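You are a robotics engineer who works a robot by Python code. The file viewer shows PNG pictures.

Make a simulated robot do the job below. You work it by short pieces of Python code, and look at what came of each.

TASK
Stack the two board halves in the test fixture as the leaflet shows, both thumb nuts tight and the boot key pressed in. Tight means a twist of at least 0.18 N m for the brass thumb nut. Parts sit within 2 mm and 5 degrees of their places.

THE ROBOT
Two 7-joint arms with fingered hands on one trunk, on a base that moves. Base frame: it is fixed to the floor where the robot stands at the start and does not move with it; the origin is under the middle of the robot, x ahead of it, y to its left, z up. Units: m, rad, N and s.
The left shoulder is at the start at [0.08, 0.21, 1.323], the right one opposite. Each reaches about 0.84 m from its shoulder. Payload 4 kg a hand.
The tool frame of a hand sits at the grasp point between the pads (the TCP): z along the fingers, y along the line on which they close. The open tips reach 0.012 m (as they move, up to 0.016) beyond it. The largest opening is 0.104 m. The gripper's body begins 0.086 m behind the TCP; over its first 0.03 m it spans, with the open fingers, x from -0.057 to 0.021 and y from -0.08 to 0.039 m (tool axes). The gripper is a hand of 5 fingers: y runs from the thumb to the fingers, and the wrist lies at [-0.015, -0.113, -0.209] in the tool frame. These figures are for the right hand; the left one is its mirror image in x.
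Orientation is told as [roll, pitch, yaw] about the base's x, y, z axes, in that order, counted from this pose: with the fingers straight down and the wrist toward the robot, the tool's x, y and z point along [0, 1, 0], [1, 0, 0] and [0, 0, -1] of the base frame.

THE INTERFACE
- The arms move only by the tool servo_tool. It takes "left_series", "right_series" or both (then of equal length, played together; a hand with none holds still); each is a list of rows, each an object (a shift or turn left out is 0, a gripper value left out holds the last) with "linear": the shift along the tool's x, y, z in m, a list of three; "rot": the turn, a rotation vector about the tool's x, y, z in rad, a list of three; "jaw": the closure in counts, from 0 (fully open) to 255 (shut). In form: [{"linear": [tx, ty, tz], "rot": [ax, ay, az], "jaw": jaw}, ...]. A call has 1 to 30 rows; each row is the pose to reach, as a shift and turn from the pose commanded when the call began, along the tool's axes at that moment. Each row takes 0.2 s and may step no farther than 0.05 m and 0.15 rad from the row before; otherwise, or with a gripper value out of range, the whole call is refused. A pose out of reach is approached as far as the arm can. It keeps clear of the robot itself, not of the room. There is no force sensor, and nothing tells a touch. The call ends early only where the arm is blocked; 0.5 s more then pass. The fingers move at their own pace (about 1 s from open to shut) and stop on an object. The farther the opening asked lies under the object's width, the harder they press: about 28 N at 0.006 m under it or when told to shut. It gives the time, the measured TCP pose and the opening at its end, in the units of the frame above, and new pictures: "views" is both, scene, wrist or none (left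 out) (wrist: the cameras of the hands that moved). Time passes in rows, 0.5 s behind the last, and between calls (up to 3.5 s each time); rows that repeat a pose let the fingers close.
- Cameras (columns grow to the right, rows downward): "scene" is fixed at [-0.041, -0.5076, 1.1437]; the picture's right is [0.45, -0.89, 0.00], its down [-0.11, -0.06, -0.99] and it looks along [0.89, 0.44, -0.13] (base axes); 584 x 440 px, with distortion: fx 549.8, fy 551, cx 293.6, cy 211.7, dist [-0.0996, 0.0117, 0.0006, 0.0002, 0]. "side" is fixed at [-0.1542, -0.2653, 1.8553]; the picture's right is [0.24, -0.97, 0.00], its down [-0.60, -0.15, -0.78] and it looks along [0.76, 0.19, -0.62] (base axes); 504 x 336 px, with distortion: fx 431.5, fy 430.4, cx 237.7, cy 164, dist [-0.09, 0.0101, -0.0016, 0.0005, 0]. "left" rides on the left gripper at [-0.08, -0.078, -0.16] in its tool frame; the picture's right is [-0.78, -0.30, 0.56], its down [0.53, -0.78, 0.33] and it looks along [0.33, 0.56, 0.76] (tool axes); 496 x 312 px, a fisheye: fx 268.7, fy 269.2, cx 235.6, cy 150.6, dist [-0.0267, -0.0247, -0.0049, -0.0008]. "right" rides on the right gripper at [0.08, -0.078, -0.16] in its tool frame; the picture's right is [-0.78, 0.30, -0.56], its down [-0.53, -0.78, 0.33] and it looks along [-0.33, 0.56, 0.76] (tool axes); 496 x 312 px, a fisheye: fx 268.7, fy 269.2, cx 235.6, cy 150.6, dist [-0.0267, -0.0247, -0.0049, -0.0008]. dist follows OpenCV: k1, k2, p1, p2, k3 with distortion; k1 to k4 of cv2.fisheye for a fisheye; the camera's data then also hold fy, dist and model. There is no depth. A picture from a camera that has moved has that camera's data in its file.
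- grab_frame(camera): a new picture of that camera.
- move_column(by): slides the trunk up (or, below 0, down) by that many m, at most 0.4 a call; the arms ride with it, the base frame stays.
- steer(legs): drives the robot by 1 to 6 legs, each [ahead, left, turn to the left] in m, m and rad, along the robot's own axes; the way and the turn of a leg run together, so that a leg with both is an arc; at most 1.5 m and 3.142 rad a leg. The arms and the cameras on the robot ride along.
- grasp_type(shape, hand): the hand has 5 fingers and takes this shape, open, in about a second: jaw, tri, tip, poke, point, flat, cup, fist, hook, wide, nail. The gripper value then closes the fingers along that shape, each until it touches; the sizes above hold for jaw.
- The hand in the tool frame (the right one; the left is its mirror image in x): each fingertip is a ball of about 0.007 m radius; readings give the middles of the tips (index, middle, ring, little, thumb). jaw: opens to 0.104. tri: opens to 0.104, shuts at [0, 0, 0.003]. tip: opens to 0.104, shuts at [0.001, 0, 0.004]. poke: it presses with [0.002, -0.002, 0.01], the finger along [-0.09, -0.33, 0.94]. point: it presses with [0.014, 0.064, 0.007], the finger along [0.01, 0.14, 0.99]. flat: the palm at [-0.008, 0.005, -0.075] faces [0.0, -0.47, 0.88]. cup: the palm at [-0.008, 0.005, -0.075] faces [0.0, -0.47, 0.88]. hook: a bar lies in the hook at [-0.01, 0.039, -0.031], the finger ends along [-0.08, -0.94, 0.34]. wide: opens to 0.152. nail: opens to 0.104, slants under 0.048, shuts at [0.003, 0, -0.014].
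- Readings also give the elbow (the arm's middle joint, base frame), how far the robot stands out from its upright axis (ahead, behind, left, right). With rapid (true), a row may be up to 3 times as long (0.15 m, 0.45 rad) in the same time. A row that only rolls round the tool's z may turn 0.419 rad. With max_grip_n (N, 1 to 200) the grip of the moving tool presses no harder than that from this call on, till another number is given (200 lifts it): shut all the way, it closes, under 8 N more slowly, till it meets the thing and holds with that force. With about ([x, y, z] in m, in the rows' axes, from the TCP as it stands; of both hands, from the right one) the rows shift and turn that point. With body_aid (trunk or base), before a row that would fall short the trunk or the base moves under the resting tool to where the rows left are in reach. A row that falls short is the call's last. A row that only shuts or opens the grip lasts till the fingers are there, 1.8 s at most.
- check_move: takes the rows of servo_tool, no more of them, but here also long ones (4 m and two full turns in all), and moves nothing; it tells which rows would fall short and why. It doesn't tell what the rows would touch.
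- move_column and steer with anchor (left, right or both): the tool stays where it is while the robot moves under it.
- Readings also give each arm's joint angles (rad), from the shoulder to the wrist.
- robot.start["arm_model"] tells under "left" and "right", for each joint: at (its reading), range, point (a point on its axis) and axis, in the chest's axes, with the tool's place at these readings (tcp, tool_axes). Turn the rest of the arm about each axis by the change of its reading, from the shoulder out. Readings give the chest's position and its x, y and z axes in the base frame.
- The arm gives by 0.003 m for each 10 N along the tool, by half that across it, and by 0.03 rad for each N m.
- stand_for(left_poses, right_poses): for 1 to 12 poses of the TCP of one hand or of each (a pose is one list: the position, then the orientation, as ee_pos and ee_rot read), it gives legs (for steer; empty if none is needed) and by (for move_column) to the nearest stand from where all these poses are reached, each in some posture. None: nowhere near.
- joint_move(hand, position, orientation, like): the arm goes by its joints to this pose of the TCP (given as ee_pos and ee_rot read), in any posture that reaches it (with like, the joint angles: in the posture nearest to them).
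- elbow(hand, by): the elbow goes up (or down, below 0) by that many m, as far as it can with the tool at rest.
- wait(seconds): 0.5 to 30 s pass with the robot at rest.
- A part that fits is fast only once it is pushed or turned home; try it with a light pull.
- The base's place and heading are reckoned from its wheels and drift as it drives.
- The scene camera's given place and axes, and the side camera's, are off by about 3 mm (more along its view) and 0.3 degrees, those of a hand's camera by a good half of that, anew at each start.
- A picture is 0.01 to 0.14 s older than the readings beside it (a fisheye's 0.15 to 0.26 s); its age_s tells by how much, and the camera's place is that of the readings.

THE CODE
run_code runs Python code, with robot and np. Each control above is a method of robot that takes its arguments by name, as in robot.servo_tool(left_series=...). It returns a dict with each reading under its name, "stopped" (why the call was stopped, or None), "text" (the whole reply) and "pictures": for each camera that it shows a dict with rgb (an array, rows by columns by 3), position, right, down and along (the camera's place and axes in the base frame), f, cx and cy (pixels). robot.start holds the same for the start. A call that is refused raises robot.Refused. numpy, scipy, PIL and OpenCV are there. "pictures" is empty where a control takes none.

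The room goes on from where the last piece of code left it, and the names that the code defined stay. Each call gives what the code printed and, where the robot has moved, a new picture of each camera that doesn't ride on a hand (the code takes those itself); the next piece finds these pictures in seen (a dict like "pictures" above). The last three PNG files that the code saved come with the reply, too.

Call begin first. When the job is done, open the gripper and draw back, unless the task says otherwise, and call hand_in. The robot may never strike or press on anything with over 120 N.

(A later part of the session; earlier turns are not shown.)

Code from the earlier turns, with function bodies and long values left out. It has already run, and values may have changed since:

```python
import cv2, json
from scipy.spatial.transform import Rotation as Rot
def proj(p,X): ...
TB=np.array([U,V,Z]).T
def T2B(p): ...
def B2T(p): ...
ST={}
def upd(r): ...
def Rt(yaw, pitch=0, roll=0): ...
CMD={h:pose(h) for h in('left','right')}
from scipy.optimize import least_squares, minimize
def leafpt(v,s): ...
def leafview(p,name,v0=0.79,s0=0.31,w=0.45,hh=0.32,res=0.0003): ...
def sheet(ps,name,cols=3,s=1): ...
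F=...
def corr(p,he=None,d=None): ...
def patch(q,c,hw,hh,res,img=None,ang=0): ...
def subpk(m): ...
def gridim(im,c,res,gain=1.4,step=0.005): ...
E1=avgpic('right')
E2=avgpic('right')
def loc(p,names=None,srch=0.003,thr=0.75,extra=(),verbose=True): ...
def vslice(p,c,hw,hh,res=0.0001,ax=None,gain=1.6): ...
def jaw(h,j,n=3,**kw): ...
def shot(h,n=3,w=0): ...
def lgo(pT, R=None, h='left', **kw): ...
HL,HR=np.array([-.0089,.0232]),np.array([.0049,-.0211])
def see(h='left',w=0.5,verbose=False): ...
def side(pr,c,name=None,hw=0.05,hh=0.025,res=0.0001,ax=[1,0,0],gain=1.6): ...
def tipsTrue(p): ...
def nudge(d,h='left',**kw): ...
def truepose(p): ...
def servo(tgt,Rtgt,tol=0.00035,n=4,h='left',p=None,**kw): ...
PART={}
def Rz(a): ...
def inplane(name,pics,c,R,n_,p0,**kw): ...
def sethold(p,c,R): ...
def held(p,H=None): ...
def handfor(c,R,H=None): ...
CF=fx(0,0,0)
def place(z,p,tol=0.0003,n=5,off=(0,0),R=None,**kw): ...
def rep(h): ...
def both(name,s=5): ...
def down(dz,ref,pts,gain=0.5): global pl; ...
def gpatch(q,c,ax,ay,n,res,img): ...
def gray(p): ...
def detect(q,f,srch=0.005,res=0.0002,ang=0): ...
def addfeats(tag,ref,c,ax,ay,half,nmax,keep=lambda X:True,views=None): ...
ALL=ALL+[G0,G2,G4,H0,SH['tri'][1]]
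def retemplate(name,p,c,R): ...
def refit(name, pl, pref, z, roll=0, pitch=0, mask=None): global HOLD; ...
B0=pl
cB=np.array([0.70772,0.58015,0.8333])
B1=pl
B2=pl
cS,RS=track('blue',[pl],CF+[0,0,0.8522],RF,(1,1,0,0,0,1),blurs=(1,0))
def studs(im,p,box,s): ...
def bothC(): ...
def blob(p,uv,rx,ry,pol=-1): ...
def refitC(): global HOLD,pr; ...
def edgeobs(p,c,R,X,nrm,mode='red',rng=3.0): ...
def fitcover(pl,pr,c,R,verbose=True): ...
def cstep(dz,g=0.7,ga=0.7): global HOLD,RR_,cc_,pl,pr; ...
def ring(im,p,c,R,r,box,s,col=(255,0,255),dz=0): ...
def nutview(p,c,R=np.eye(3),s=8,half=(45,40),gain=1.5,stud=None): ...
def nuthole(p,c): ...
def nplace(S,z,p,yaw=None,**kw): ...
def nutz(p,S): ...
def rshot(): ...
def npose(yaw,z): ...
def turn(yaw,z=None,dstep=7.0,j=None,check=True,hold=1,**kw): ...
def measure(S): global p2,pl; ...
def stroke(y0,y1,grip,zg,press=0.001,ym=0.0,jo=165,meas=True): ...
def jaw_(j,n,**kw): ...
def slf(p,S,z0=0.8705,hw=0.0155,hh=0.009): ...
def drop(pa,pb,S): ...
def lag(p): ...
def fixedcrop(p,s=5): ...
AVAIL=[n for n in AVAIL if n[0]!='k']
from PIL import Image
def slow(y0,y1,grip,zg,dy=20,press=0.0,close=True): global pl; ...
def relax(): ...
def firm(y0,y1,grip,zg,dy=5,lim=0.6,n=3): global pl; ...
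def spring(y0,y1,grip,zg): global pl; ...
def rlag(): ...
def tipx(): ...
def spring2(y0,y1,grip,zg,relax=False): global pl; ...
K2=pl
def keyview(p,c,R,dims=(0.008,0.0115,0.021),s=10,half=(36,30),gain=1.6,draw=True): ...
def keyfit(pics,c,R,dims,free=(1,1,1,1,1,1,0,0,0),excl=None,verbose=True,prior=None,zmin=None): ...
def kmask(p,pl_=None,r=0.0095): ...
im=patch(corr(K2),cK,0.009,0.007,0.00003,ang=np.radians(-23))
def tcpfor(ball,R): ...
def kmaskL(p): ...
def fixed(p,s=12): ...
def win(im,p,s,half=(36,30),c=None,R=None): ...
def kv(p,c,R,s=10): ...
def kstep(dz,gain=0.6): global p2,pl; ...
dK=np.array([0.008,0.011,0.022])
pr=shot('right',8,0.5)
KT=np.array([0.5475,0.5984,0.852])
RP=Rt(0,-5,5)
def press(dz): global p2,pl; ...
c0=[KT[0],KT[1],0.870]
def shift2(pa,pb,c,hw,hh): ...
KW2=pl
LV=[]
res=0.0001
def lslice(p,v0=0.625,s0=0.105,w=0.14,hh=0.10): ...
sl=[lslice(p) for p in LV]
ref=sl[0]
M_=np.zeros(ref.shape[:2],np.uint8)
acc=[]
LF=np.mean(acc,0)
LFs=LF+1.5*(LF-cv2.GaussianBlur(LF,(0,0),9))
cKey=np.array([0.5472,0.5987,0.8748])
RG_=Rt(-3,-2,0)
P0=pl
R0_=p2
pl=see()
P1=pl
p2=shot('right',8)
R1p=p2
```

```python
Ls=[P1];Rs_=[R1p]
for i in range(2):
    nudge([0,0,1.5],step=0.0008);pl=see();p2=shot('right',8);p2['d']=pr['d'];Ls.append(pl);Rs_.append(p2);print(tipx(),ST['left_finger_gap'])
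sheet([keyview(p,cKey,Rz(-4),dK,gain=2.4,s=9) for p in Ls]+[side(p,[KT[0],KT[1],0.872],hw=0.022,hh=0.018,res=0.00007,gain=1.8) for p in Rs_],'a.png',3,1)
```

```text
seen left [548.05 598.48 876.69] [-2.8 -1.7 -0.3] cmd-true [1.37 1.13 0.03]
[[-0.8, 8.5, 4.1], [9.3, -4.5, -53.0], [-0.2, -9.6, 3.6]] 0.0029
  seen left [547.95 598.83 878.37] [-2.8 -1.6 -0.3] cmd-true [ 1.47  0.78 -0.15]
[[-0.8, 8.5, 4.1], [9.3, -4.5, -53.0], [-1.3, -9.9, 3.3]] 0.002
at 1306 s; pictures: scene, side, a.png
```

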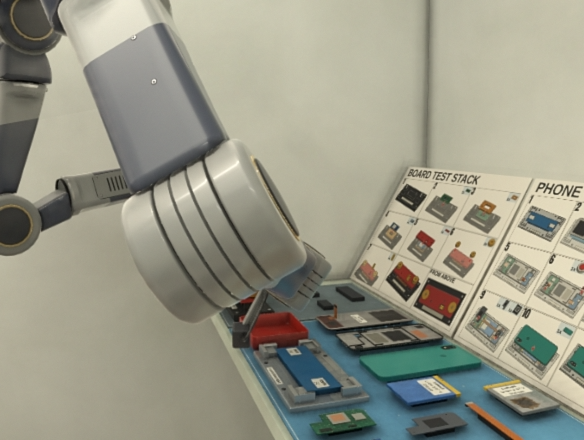

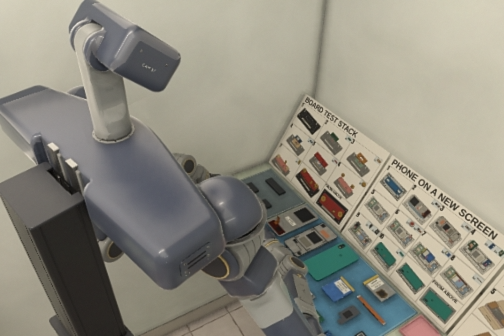

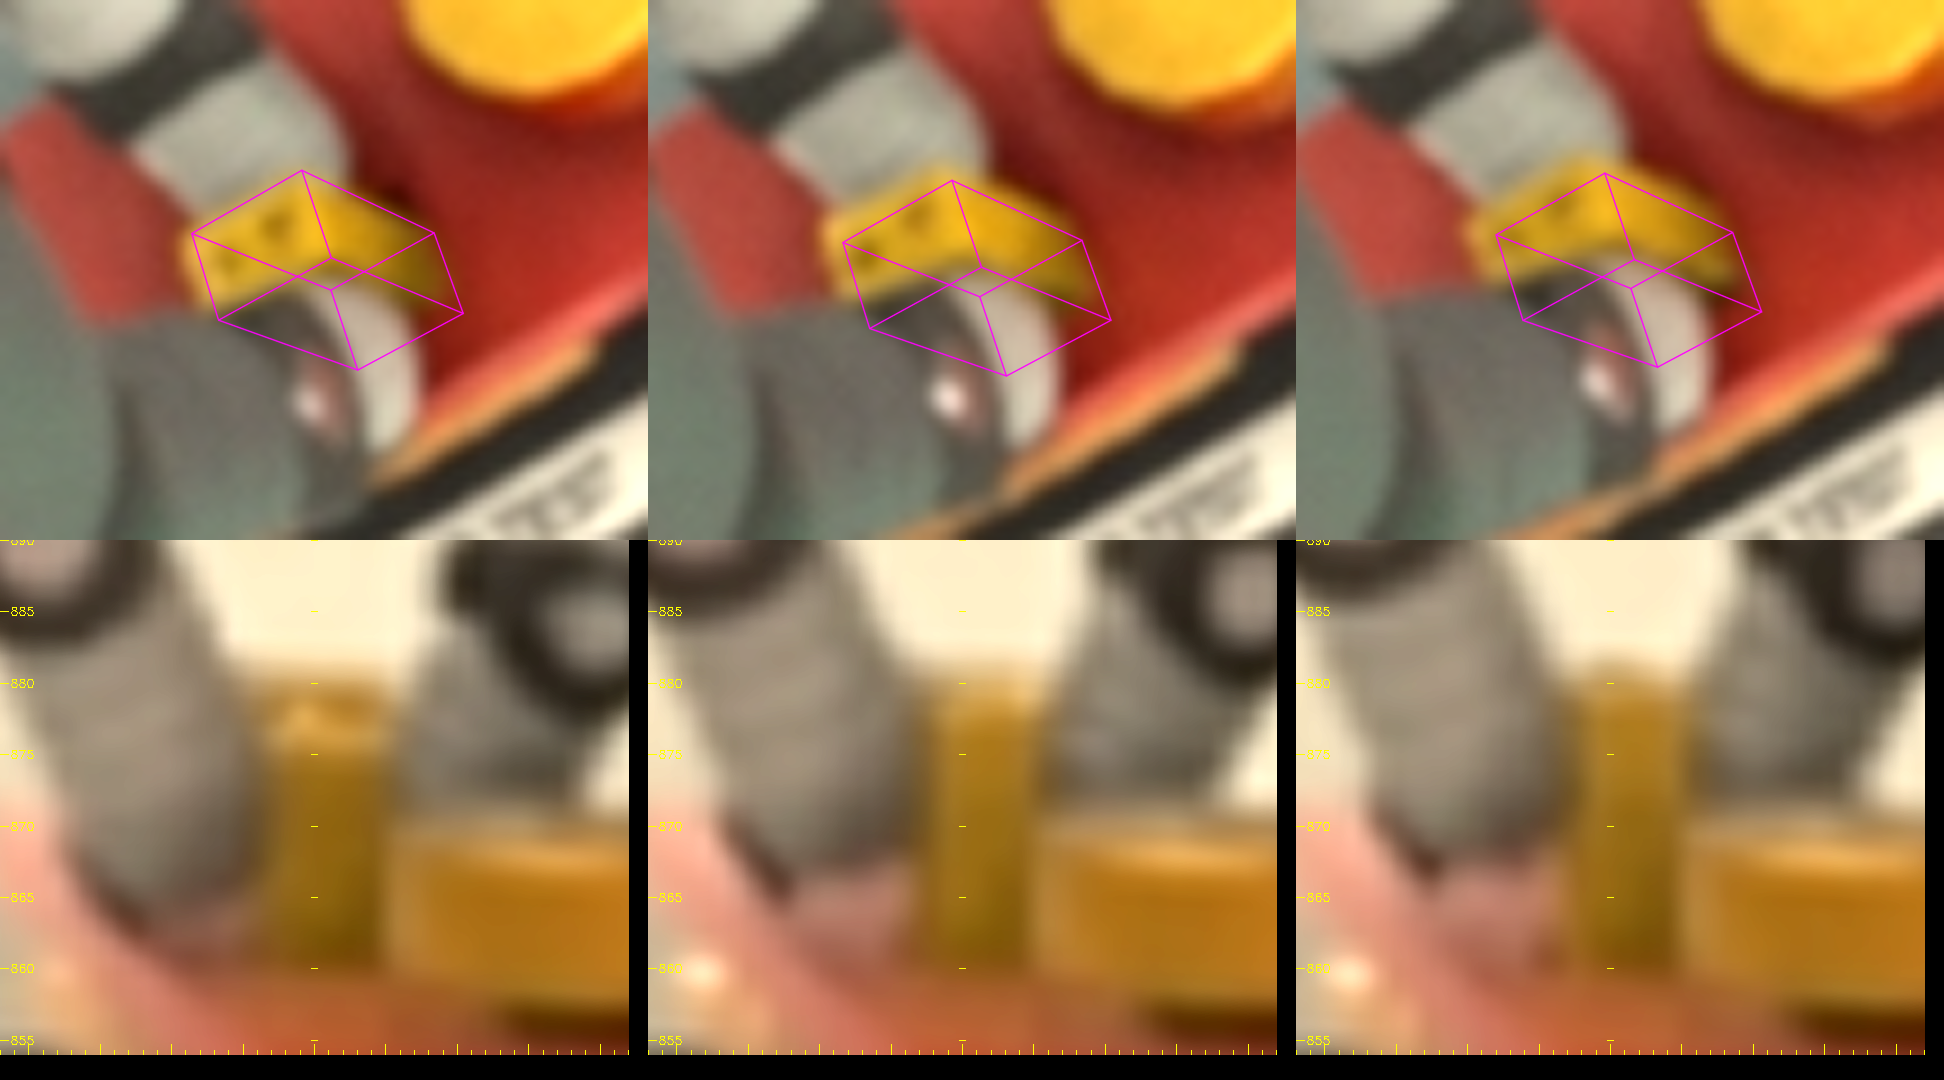

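```python
def desc(n):
    o=globals()[n]
    if isinstance(o,dict) and 'rgb' in o: return [(n,o)]
    if isinstance(o,(list,tuple)) and len(o) and isinstance(o[0],dict) and 'rgb' in o[0]: return [('%s[%d]'%(n,i),x) for i,x in enumerate(o) if isinstance(x,dict)]
    return []
allp=[x for n in list(globals()) if not n.startswith('_') for x in desc(n)]
print([(n,B2T(p['position']).round(2).tolist()) for n,p in allp if n[0] in 'BHVEOG' or n.startswith('ALL') or n.startswith('RV')])
print(PART['blue']['c'],Rot.from_matrix(PART['blue']['R']).as_euler('xyz',degrees=True),PART['blue']['size'],cB,cS,HL,HR)
```

```text
[('B[0]', [0.55, 0.57, 1.1]), ('B[1]', [0.55, 0.57, 1.1]), ('B[2]', [0.52, 0.53, 0.94]), ('B[3]', [0.5, 0.5, 1.0]), ('B[4]', [0.51, 0.55, 1.04]), ('B[5]', [0.53, 0.6, 1.02]), ('B[6]', [0.52, 0.59, 1.07]), ('B[7]', [0.61, 0.59, 1.07]), ('B[8]', [0.62, 0.61, 1.05]), ('B[9]', [0.6, 0.58, 1.07]), ('B[10]', [0.52, 0.57, 1.07]), ('B[11]', [0.48, 0.5, 1.07]), ('VW[0]', [0.55, 0.57, 1.1]), ('VW[1]', [0.52, 0.53, 0.94]), ('VW[2]', [0.5, 0.5, 1.0]), ('VW[3]', [0.51, 0.55, 1.04]), ('VW[4]', [0.53, 0.6, 1.02]), ('VW[5]', [0.52, 0.59, 1.07]), ('VW[6]', [0.61, 0.59, 1.07]), ('VW[7]', [0.62, 0.61, 1.05]), ('VW[8]', [0.6, 0.58, 1.07]), ('VW[9]', [0.52, 0.57, 1.07]), ('VW[10]', [0.48, 0.5, 1.07]), ('VW[11]', [0.48, 0.56, 1.08]), ('VW[12]', [0.57, 0.59, 1.08]), ('VW[13]', [0.66, 0.58, 1.08]), ('VW[14]', [0.61, 0.6, 1.08]), ('VW[15]', [0.5, 0.57, 1.05]), ('VW[16]', [0.55, 0.55, 1.08]), ('VW[17]', [0.59, 0.56, 1.08]), ('VW[18]', [0.63, 0.53, 1.08]), ('RV[0]', [0.55, 0.57, 1.1]), ('RV[1]', [0.52, 0.53, 0.94]), ('RV[2]', [0.5, 0.5, 1.0]), ('RV[3]', [0.51, 0.55, 1.04]), ('RV[4]', [0.53, 0.6, 1.02]), ('RV[5]', [0.52, 0.59, 1.07]), ('RV[6]', [0.61, 0.59, 1.07]), ('RV[7]', [0.62, 0.61, 1.05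]), ('RV[8]', [0.6, 0.58, 1.07]), ('RV[9]', [0.52, 0.57, 1.07]), ('RV[10]', [0.48, 0.5, 1.07]), ('E1', [0.45, 0.56, 0.88]), ('E2', [0.6, 0.48, 0.91]), ('ALL[0]', [0.55, 0.57, 1.1]), ('ALL[1]', [0.52, 0.53, 0.94]), ('ALL[2]', [0.5, 0.5, 1.0]), ('ALL[3]', [0.51, 0.55, 1.04]), ('ALL[4]', [0.53, 0.6, 1.02]), ('ALL[5]', [0.52, 0.59, 1.07]), ('ALL[6]', [0.61, 0.59, 1.07]), ('ALL[7]', [0.62, 0.61, 1.05]), ('ALL[8]', [0.6, 0.58, 1.07]), ('ALL[9]', [0.52, 0.57, 1.07]), ('ALL[10]', [0.48, 0.5, 1.07]), ('ALL[11]', [0.48, 0.56, 1.08]), ('ALL[12]', [0.57, 0.59, 1.08]), ('ALL[13]', [0.66, 0.58, 1.08]), ('ALL[14]', [0.61, 0.6, 1.08]), ('ALL[15]', [0.5, 0.57, 1.05]), ('ALL[16]', [0.55, 0.55, 1.08]), ('ALL[17]', [0.59, 0.56, 1.08]), ('ALL[18]', [0.63, 0.53, 1.08]), ('ALL[19]', [0.6, 0.48, 0.91]), ('ALL[20]', [0.57, 0.59, 1.0]), ('ALL[21]', [0.64, 0.56, 0.98]), ('ALL[22]', [0.63, 0.56, 0.99]), ('ALL[23]', [0.48, 0.54, 1.01]), ('ALL[24]', [0.48, 0.55, 1.06]), ('G0', [0.57, 0.59, 1.0]), ('G1', [0.57, 0.59, 1.0]), ('G2', [0.64, 0.56, 0.98]), ('G3', [0.64, 0.56, 0.98]), ('G4', [0.63, 0.56, 0.99]), ('H0', [0.48, 0.54, 1.01]), ('O0', [0.63, 0.59, 1.0]), ('O1', [0.63, 0.6, 0.99]), ('O2', [0.63, 0.6, 1.0]), ('H1', [0.48, 0.53, 1.02]), ('B0', [0.63, 0.5, 0.98]), ('B1', [0.63, 0.5, 0.98]), ('B2', [0.63, 0.5, 0.98]), ('H2', [0.48, 0.54, 1.01]), ('V0', [0.71, 0.56, 1.0]), ('V1', [0.71, 0.56, 1.0]), ('V2', [0.71, 0.56, 1.0])]
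[0.7077 0.5801 0.8335] [ 0.      0.     -0.0969] (0.062, 0.036) [0.7077 0.5802 0.8333] [0.5575 0.6214 0.8522] [-0.0089  0.0232] [ 0.0049 -0.0211]
at 1306 s; pictures: none, as the robot has not moved
```

```python
cb0=PART['blue']['c'];so=cb0+[-0.0095,-0.022,0]
ims=[]
for p in(B0,B1,B2,ALL[6],ALL[7],ALL[18],E2,ALL[1]):
    ims.append(np.clip(patch(corr(p),so,0.012,0.010,0.00005)*2.2,0,255).astype(np.uint8))
sheet(ims,'a.png',4,1)
sheet([vslice(p,so,0.035,0.012,0.00005,gain=2.2) for p in(E2,ALL[1],E1)],'b.png',1,1)
leafview(corr(K2),'c.png',v0=0.78,s0=0.215,w=0.16,hh=0.11,res=0.00012)
```

```text
at 1306 s; pictures: a.png, b.png, c.png
```

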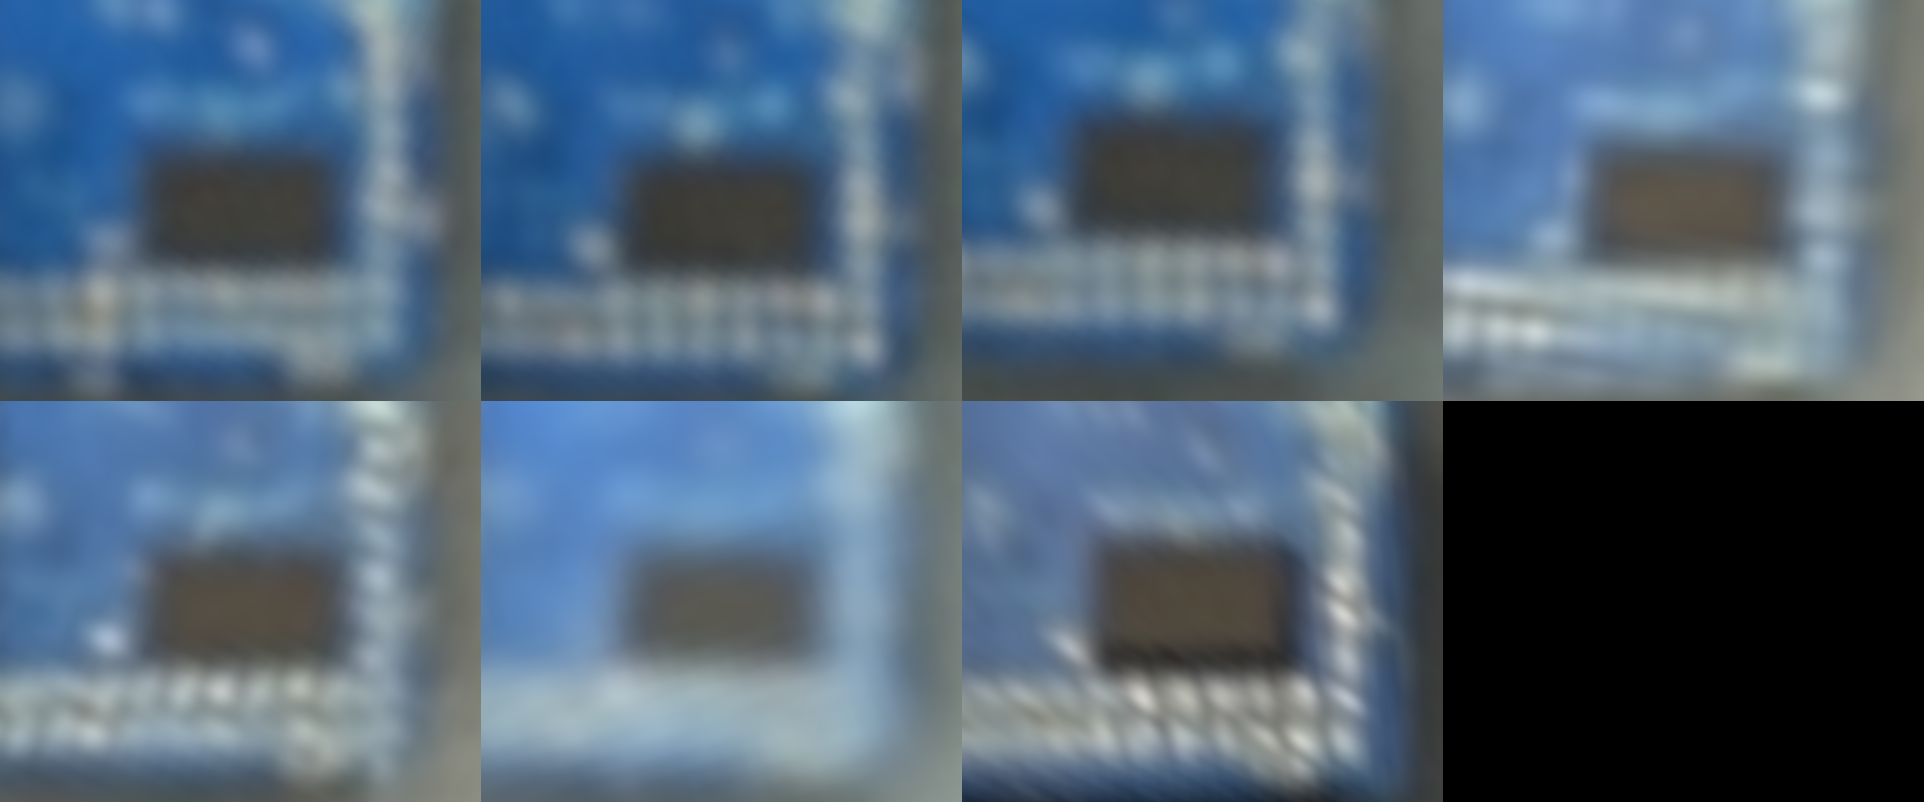

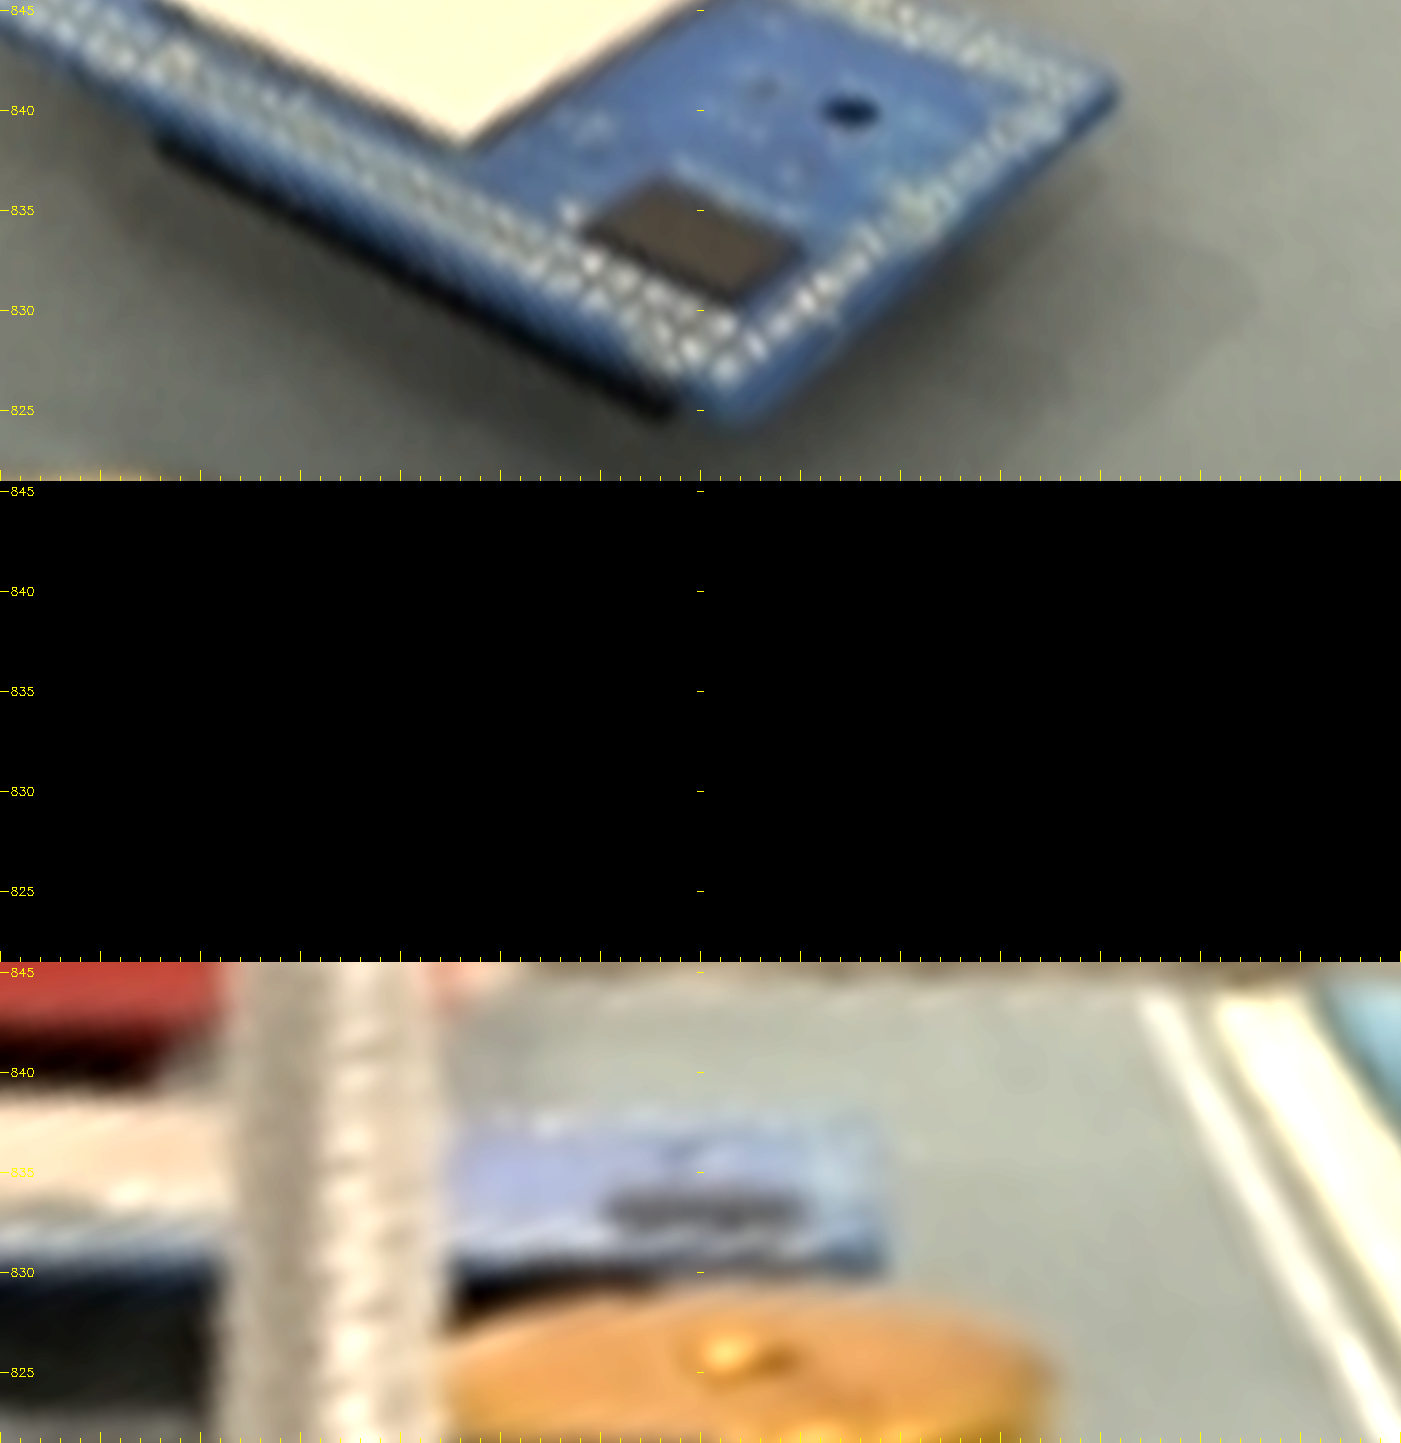

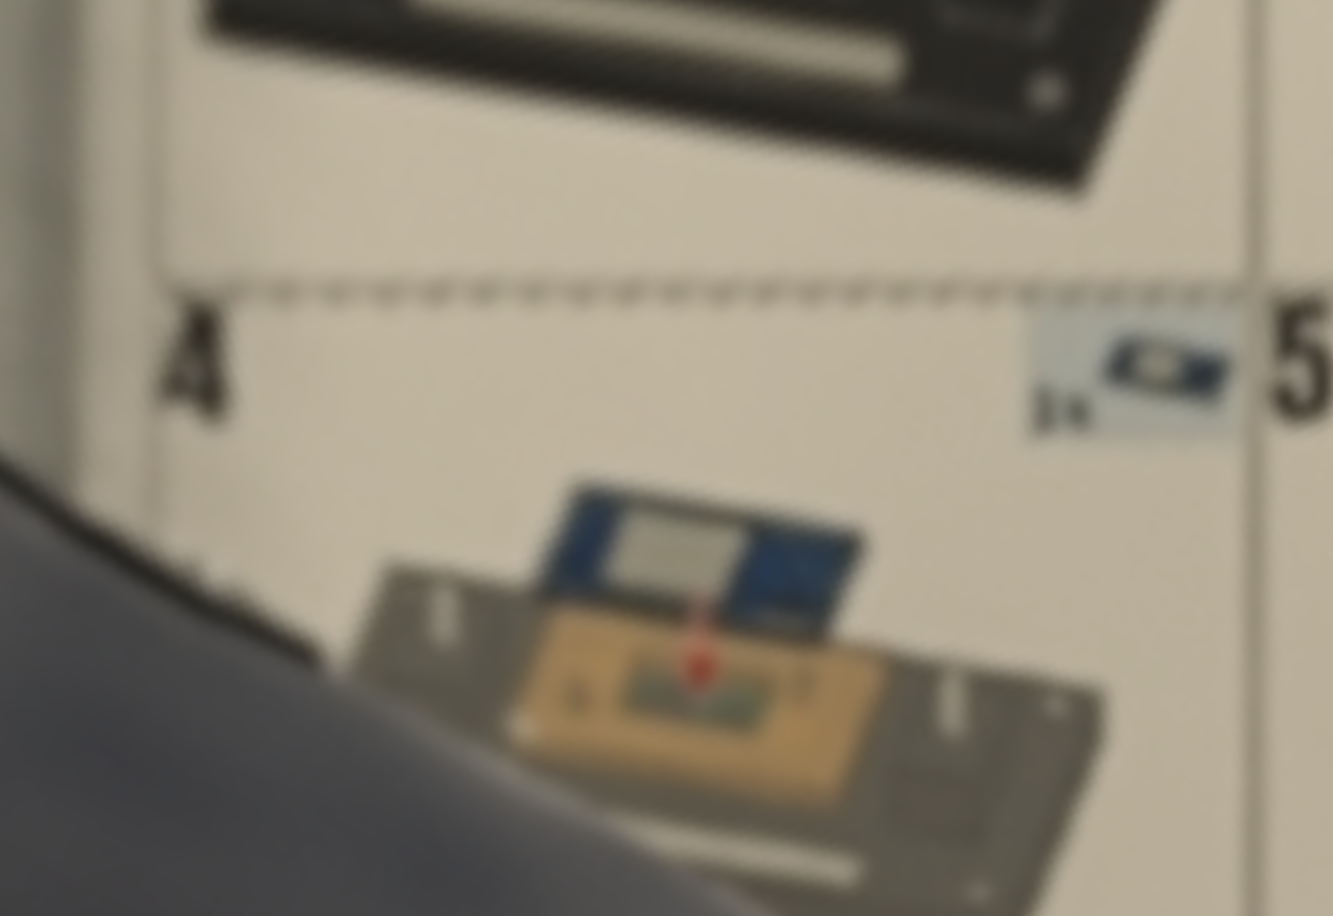

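```python
dK=np.array([0.0085,0.012,0.022])
HOLD=sethold(P1,np.array([0.5472,0.5987,0.8752]),Rz(-4.1))
c,Rk=held(pl);print(c,Rot.from_matrix(Rk).as_euler('xyz',degrees=True))
KT=np.array([0.5473,0.5985,0.852])
pl=place(0.8780,pl,off=(KT[0]-CF[0],KT[1]-CF[1]),n=4,tol=0.00035)
ims=[];KS=[pl]
for i in range(4):
    kstep(1.0,0.5);KS.append(pl)
    if B2T(CMD['left'][0])[2]-truepose(pl)[0][2]<-0.0008: break
sheet(ims,'a.png',2,1)
```

```text
[0.5476 0.5982 0.8795] [ 0.0326  0.1068 -4.0772]
  seen left [547.74 599.06 876.73] [ 0.8 -2.  -0.5] cmd-true [ 1.3   0.85 -0.  ]
  => part err mm [-10.09 -22.47 877.86] ang [-0.13 -0.25 -0.07]
  seen left [547.29 598.43 875.36] [ 0.8 -1.9 -0.4] cmd-true [1.62 1.54 0.36]
 model top [547.02 597.8  876.49] gap 0.0037 [[-0.8, 8.5, 4.1], [9.3, -4.5, -53.0], [0.0, -9.9, 3.6]]
  seen left [547.39 599.21 874.16] [ 0.8 -1.9 -0.5] cmd-true [1.62 1.13 0.57]
 model top [547.12 598.58 875.29] gap 0.0037 [[-0.8, 8.5, 4.1], [9.3, -4.5, -53.0], [0.0, -9.9, 3.6]]
  seen left [547.37 599.45 873.79] [ 0.8 -1.9 -0.5] cmd-true [ 1.68  0.88 -0.07]
 model top [547.1  598.82 874.92] gap 0.0037 [[-0.8, 8.5, 4.1], [9.3, -4.5, -53.0], [0.0, -9.9, 3.6]]
  seen left [547.49 599.41 873.35] [ 0.8 -1.9 -0.5] cmd-true [ 1.62  0.78 -0.62]
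 model top [547.22 598.78 874.47] gap 0.0039 [[-0.8, 8.5, 4.1], [9.3, -4.5, -53.0], [0.0, -9.9, 3.6]]
at 1312 s; pictures: scene, side, a.png
```

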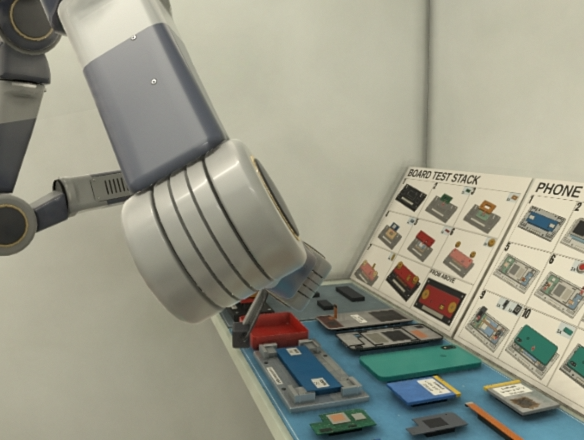

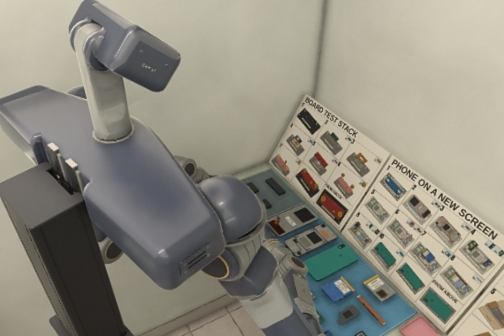

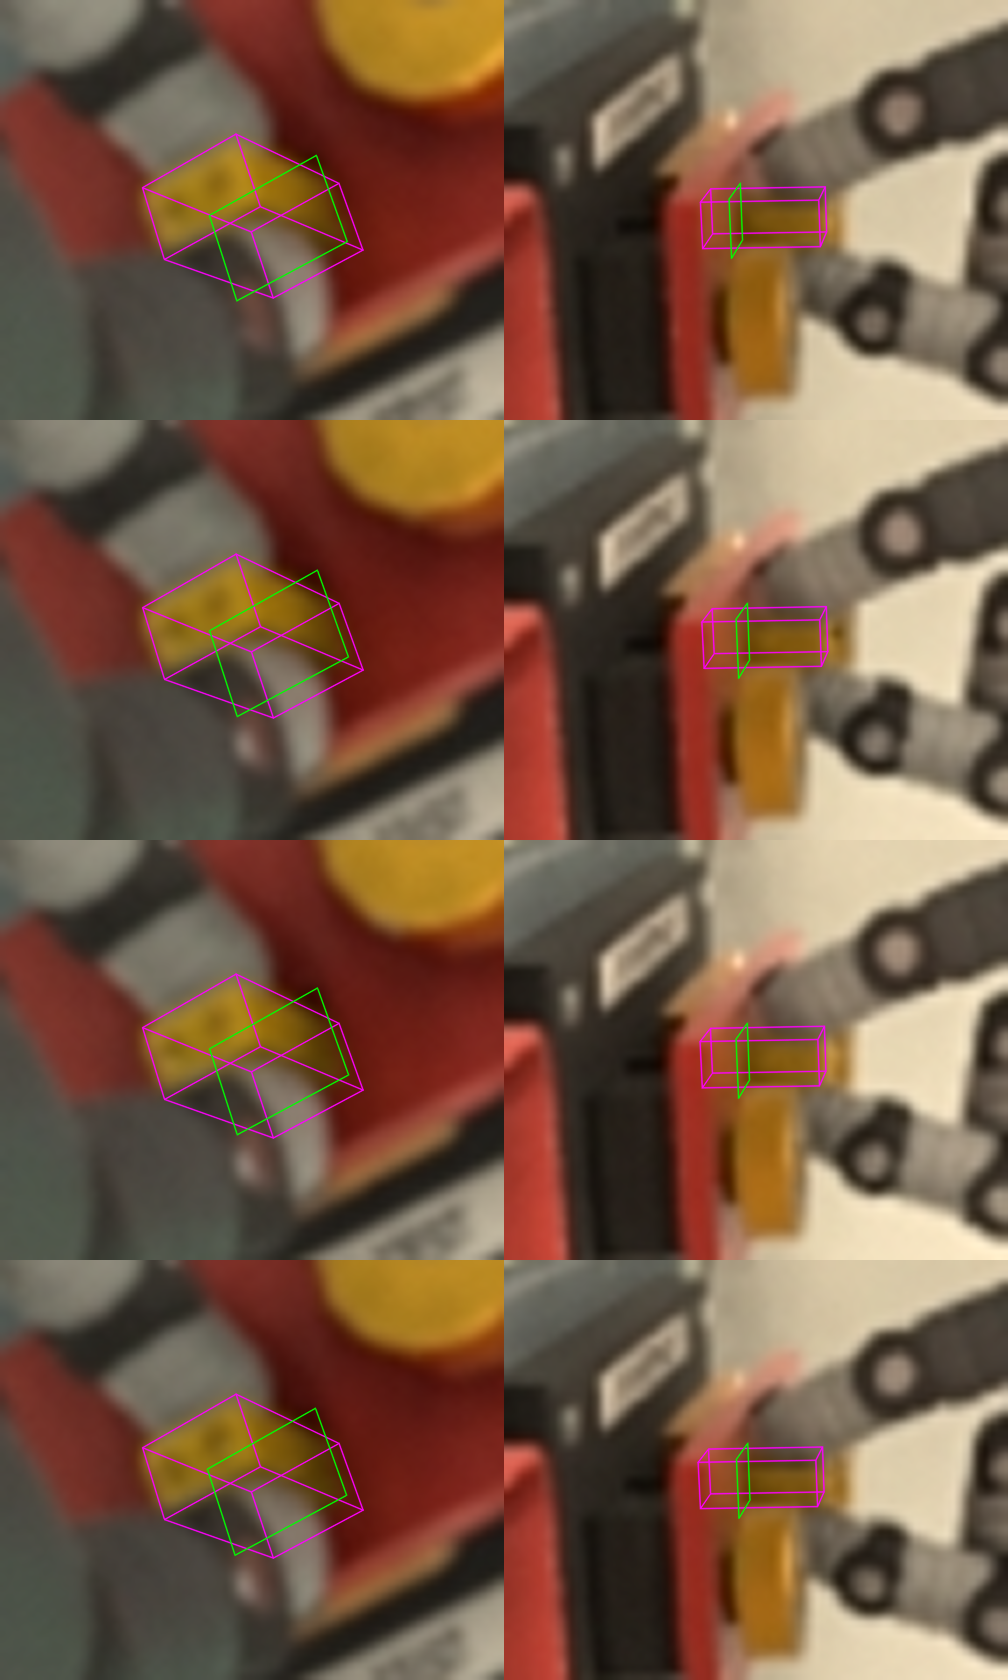

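```python
def rectfit(p,z,c0=(0.5473,0.5985)):
    from scipy.special import erf
    res=0.0002;im=patch(corr(p),[c0[0],c0[1],z],0.0095,0.008,res);Y=im[...,1]-im[...,2];ny,nx=(np.array(Y.shape)-1)//2
    Vv,Uu=np.meshgrid(-np.arange(-nx,nx+1)*res*1000,-np.arange(-ny,ny+1)*res*1000)
    def f(x):
        a=np.radians(x[2]);uu=(Uu-x[0])*np.cos(a)+(Vv-x[1])*np.sin(a);vv=-(Uu-x[0])*np.sin(a)+(Vv-x[1])*np.cos(a)
        m=.25*(erf((x[3]/2-uu)/x[5])+erf((x[3]/2+uu)/x[5]))*(erf((x[4]/2-vv)/x[5])+erf((x[4]/2+vv)/x[5]))
        w=~((abs(uu)<2.5)&(abs(vv)<5));A=np.stack([m,m*uu,m*vv,1-m],-1)[w];return Y[w]-A@np.linalg.lstsq(A,Y[w],rcond=None)[0]
    s=least_squares(f,[0,0,0,8.5,12,0.8]);x=s.x
    print('  top face at u %.2f v %.2f yaw %.2f size %.2f x %.2f'%(c0[0]*1000+x[0],c0[1]*1000+x[1],x[2],x[3],x[4]));return x
def above():
    global pl
    lgo([0.56,0.615,0.915],Rt(0,0,0),step=0.02);lgo([0.626,0.676,0.90],step=0.03);lgo([0.626,0.676,0.860],step=0.02)
    pl=shot('left',10,0.5);loc(pl,AVAIL,verbose=False,srch=0.004);print(B2T(corr(pl)['position']));rectfit(pl,0.875)
    return gridim(patch(corr(pl),[0.5475,0.5983,0.875],0.015,0.012,0.00004),[0.5475,0.5983,0.875],0.00004,gain=1.5)
rectfit(KW2,0.875)
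nudge([0,0,0.8],step=0.001);jaw('left',205,4)
nudge([0,0,5],step=0.002);nudge([0,0,25],step=0.008)
RREF2=shot('right',16,0.5);RREF2['d']=pr['d']
im=above();KW3=pl
sheet([im,side(RREF2,c0,hw=0.02,hh=0.016,res=0.00005,gain=1.5)],'a.png',2,1)
```

```text
Traceback (most recent call last):
  File "code159", line 17, in <module>
    rectfit(KW2,0.875)
    ~~~~~~~^^^^^^^^^^^
  File "code159", line 10, in rectfit
    s=least_squares(f,[0,0,0,8.5,12,0.8]);x=s.x
ValueError: operands could not be broadcast together with shapes (6445,) (6470,)
at 1312 s; pictures: none, as the robot has not moved
```

```python
def rectfit(p,z,c0=(0.5473,0.5985)):
    from scipy.special import erf
    res=0.0002;im=patch(corr(p),[c0[0],c0[1],z],0.0095,0.008,res).astype(float);Y=im[...,1]-im[...,2];ny,nx=(np.array(Y.shape)-1)//2
    Vv,Uu=np.meshgrid(-np.arange(-nx,nx+1)*res*1000,-np.arange(-ny,ny+1)*res*1000);w=~((abs(Uu)<2.2)&(abs(Vv)<4.5))
    def f(x):
        a=np.radians(x[2]);uu=(Uu-x[0])*np.cos(a)+(Vv-x[1])*np.sin(a);vv=-(Uu-x[0])*np.sin(a)+(Vv-x[1])*np.cos(a)
        m=.25*(erf((x[3]/2-uu)/x[5])+erf((x[3]/2+uu)/x[5]))*(erf((x[4]/2-vv)/x[5])+erf((x[4]/2+vv)/x[5]))
        A=np.stack([m,m*uu,m*vv,1-m],-1)[w];return Y[w]-A@np.linalg.lstsq(A,Y[w],rcond=None)[0]
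    s=least_squares(f,[0,0,0,8.5,12,0.8]);x=s.x
    print('  top face at u %.2f v %.2f yaw %.2f size %.2f x %.2f'%(c0[0]*1000+x[0],c0[1]*1000+x[1],x[2],x[3],x[4]));return x
rectfit(KW2,0.875)
nudge([0,0,0.8],step=0.001);jaw('left',205,4)
nudge([0,0,5],step=0.002);nudge([0,0,25],step=0.008)
RREF2=shot('right',16,0.5);RREF2['d']=pr['d']
im=above();KW3=pl
sheet([im,side(RREF2,c0,hw=0.02,hh=0.016,res=0.00005,gain=1.5)],'a.png',2,1)
```

```text
top face at u 547.22 v 598.64 yaw -3.47 size 8.41 x 12.10
left jaw 205 gap 0.0195 [[0.0007, 0.0177, 0.0034], [0.0088, -0.0042, -0.0471], [0.0257, -0.0065, -0.0557], [0.0363, -0.0075, -0.0619], [-0.0008, -0.0181, 0.003]]
[0.5455 0.5997 1.0173]
  top face at u 547.02 v 598.54 yaw -0.83 size 8.47 x 12.10
at 1322 s; pictures: scene, side, a.png
```

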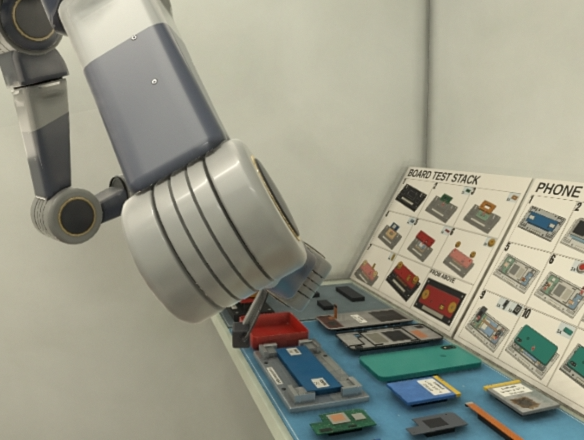

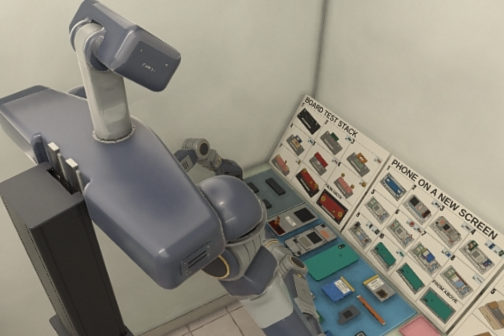

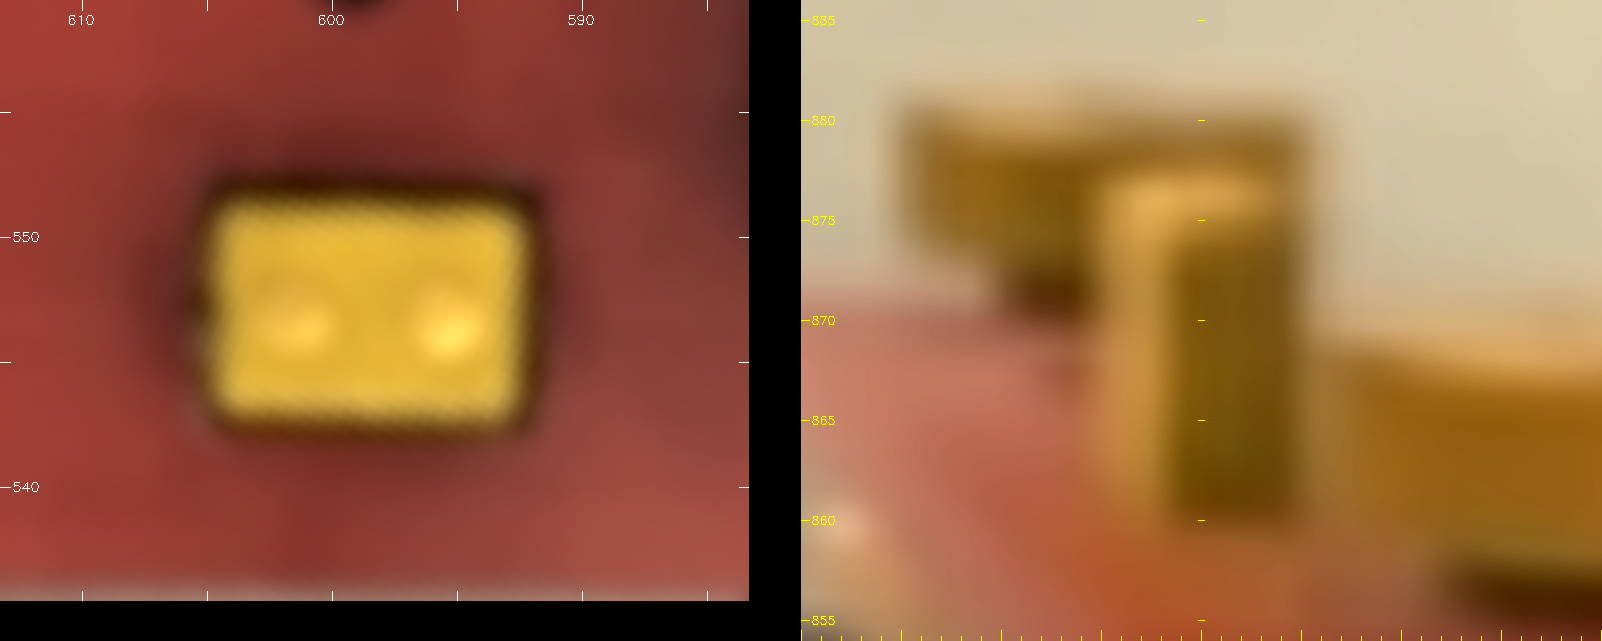

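```python
lgo([0.626,0.676,0.90],step=0.02);lgo([KT[0]+0.005,KT[1]+0.005,0.935],Rt(0,-5,5),step=0.025)
upd(robot.grasp_type(shape='poke',hand='left'))
pl=see();tp=np.array(ST['left_fingertips'])[0];print(tp)
tg=np.array([0.5470-0.0003,0.5985,0.888])-(TB.T@RP)@tp
pl=servo(tg+[0,0,0.008],RP,p=pl,n=2,tol=0.0005,step=0.008)
pl=servo(tg,RP,p=pl,n=3,tol=0.0004,step=0.003);z_off=B2T(CMD['left'][0])[2]-truepose(pl)[0][2]
ims=[];PL=[]
for dz in(0.001,4,2.5,2.5,2.5,2.5,1.5):
    give,T=press(dz)
    if give>0.0088 or np.linalg.norm((T-KT)[:2])>0.007: break
sheet(ims,'a.png',4,1)
```

```text
seen left [550.97 602.91 934.58] [-0.2 -5.2  4.5] cmd-true [1.33 0.59 0.42]
[-0.0019  0.0013  0.0026]
  seen left [545.35 599.73 899.06] [ 0.3 -5.   5. ] cmd-true [ 1.14  1.03 -0.01]
  seen left [544.47 600.11 890.66] [-0.3 -4.9  4.9] cmd-true [ 1.83  1.09 -0.03]
  seen left [545.31 600.06 890.44] [ 0.2 -5.   5.4] cmd-true [1.69 1.19 0.17]
  seen left [545.25 600.37 890.84] [-0.3 -4.8  5. ] cmd-true [ 1.6   0.98 -0.04]
cmd 890.8 tcp [545.3 600.3 890.8] tip [547.  597.8 887.8] give 0.0 mm ~ 0 N [-0.0027, 0.0015, 0.003]
cmd 886.8 tcp [544.7 599.9 886.6] tip [546.5 597.4 883.5] give -0.2 mm ~ -1 N [-0.0027, 0.0015, 0.003]
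cmd 884.3 tcp [545.3 599.8 886.5] tip [544.7 598.6 883.4] give 2.1 mm ~ 7 N [-0.0015, -0.0008, 0.0029]
cmd 881.8 tcp [546.1 600.  886.4] tip [545.9 597.8 883.4] give 4.6 mm ~ 15 N [-0.0025, -0.0005, 0.0028]
cmd 879.3 tcp [547.5 600.4 885.3] tip [545.4 597.7 883.4] give 6.0 mm ~ 20 N [-0.0029, -0.0023, 0.0015]
cmd 876.8 tcp [546.3 600.  886.3] tip [547.  597.8 882.7] give 9.4 mm ~ 31 N [-0.0025, 0.0004, 0.0034]
at 1343 s; pictures: scene, side, a.png
```

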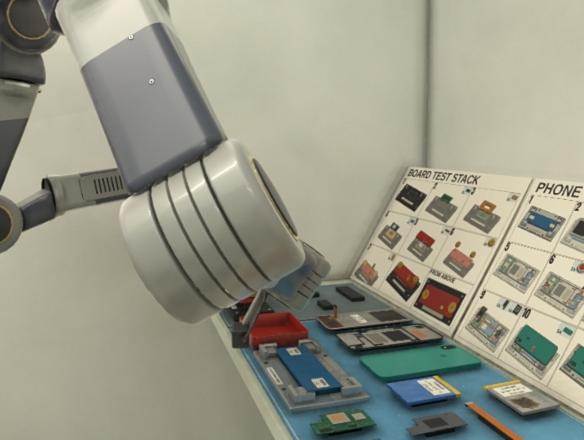

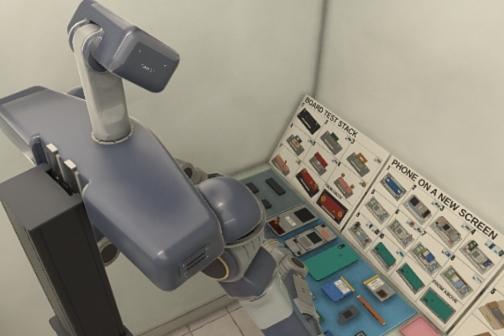

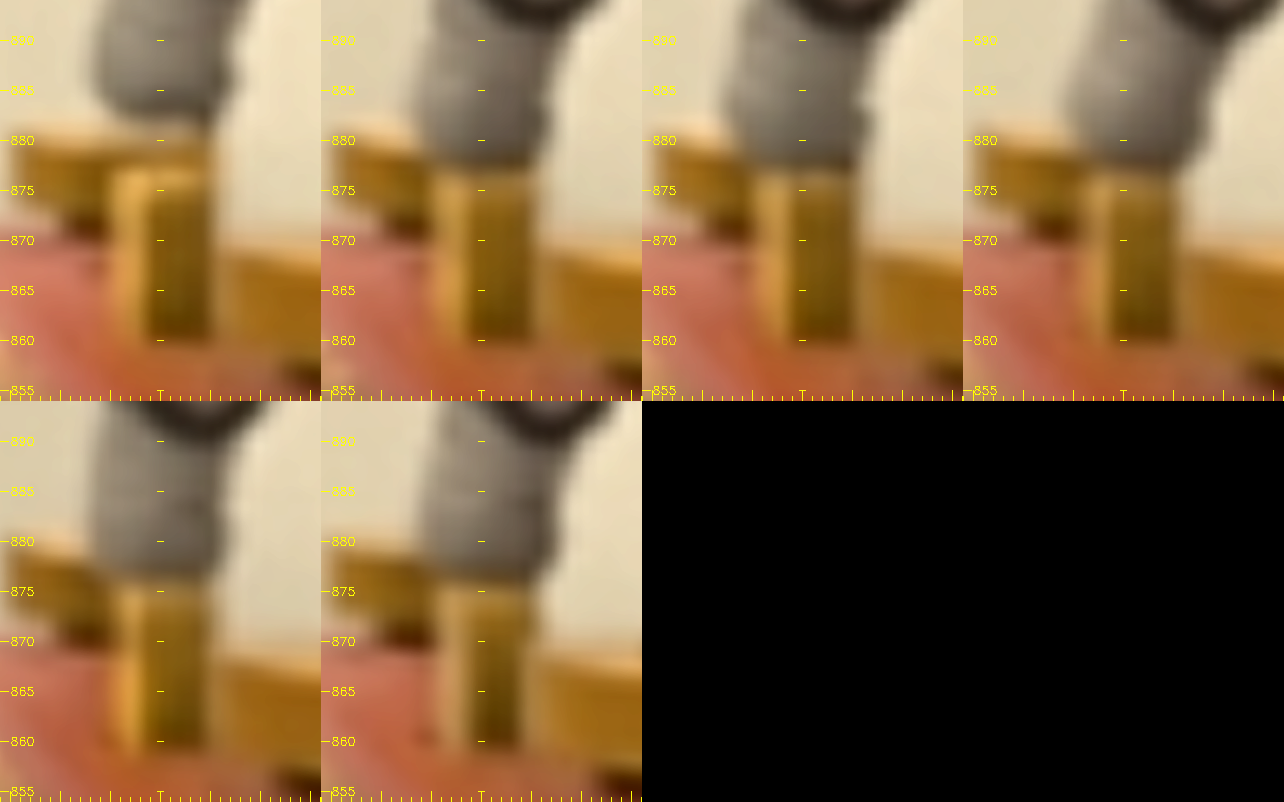

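```python
nudge([0,0,11],step=0.002);nudge([0,0,25],step=0.008)
RREF3=shot('right',16,0.5);RREF3['d']=pr['d']
print('key top',shift2(RREF2,RREF3,[KT[0],KT[1],0.8745],0.006,0.0035),'nut',shift2(RREF2,RREF3,[KT[0]+0.022,KT[1],0.863],0.014,0.009),'cover',shift2(RREF2,RREF3,[KT[0]-0.018,KT[1],0.866],0.008,0.008))
im=above();KW4=pl
sheet([side(RREF2,c0,hw=0.02,hh=0.016,res=0.00005,gain=1.5),side(RREF3,c0,hw=0.02,hh=0.016,res=0.00005,gain=1.5),im],'a.png',2,1)
```

```text
key top (np.float64(0.04), np.float64(0.69), 0.975) nut (np.float64(0.02), np.float64(0.55), 0.998) cover (np.float64(0.01), np.float64(0.87), 0.987)
[0.5477 0.5997 1.0179]
  top face at u 547.15 v 599.15 yaw -1.35 size 8.41 x 12.18
at 1354 s; pictures: scene, side, a.png
```

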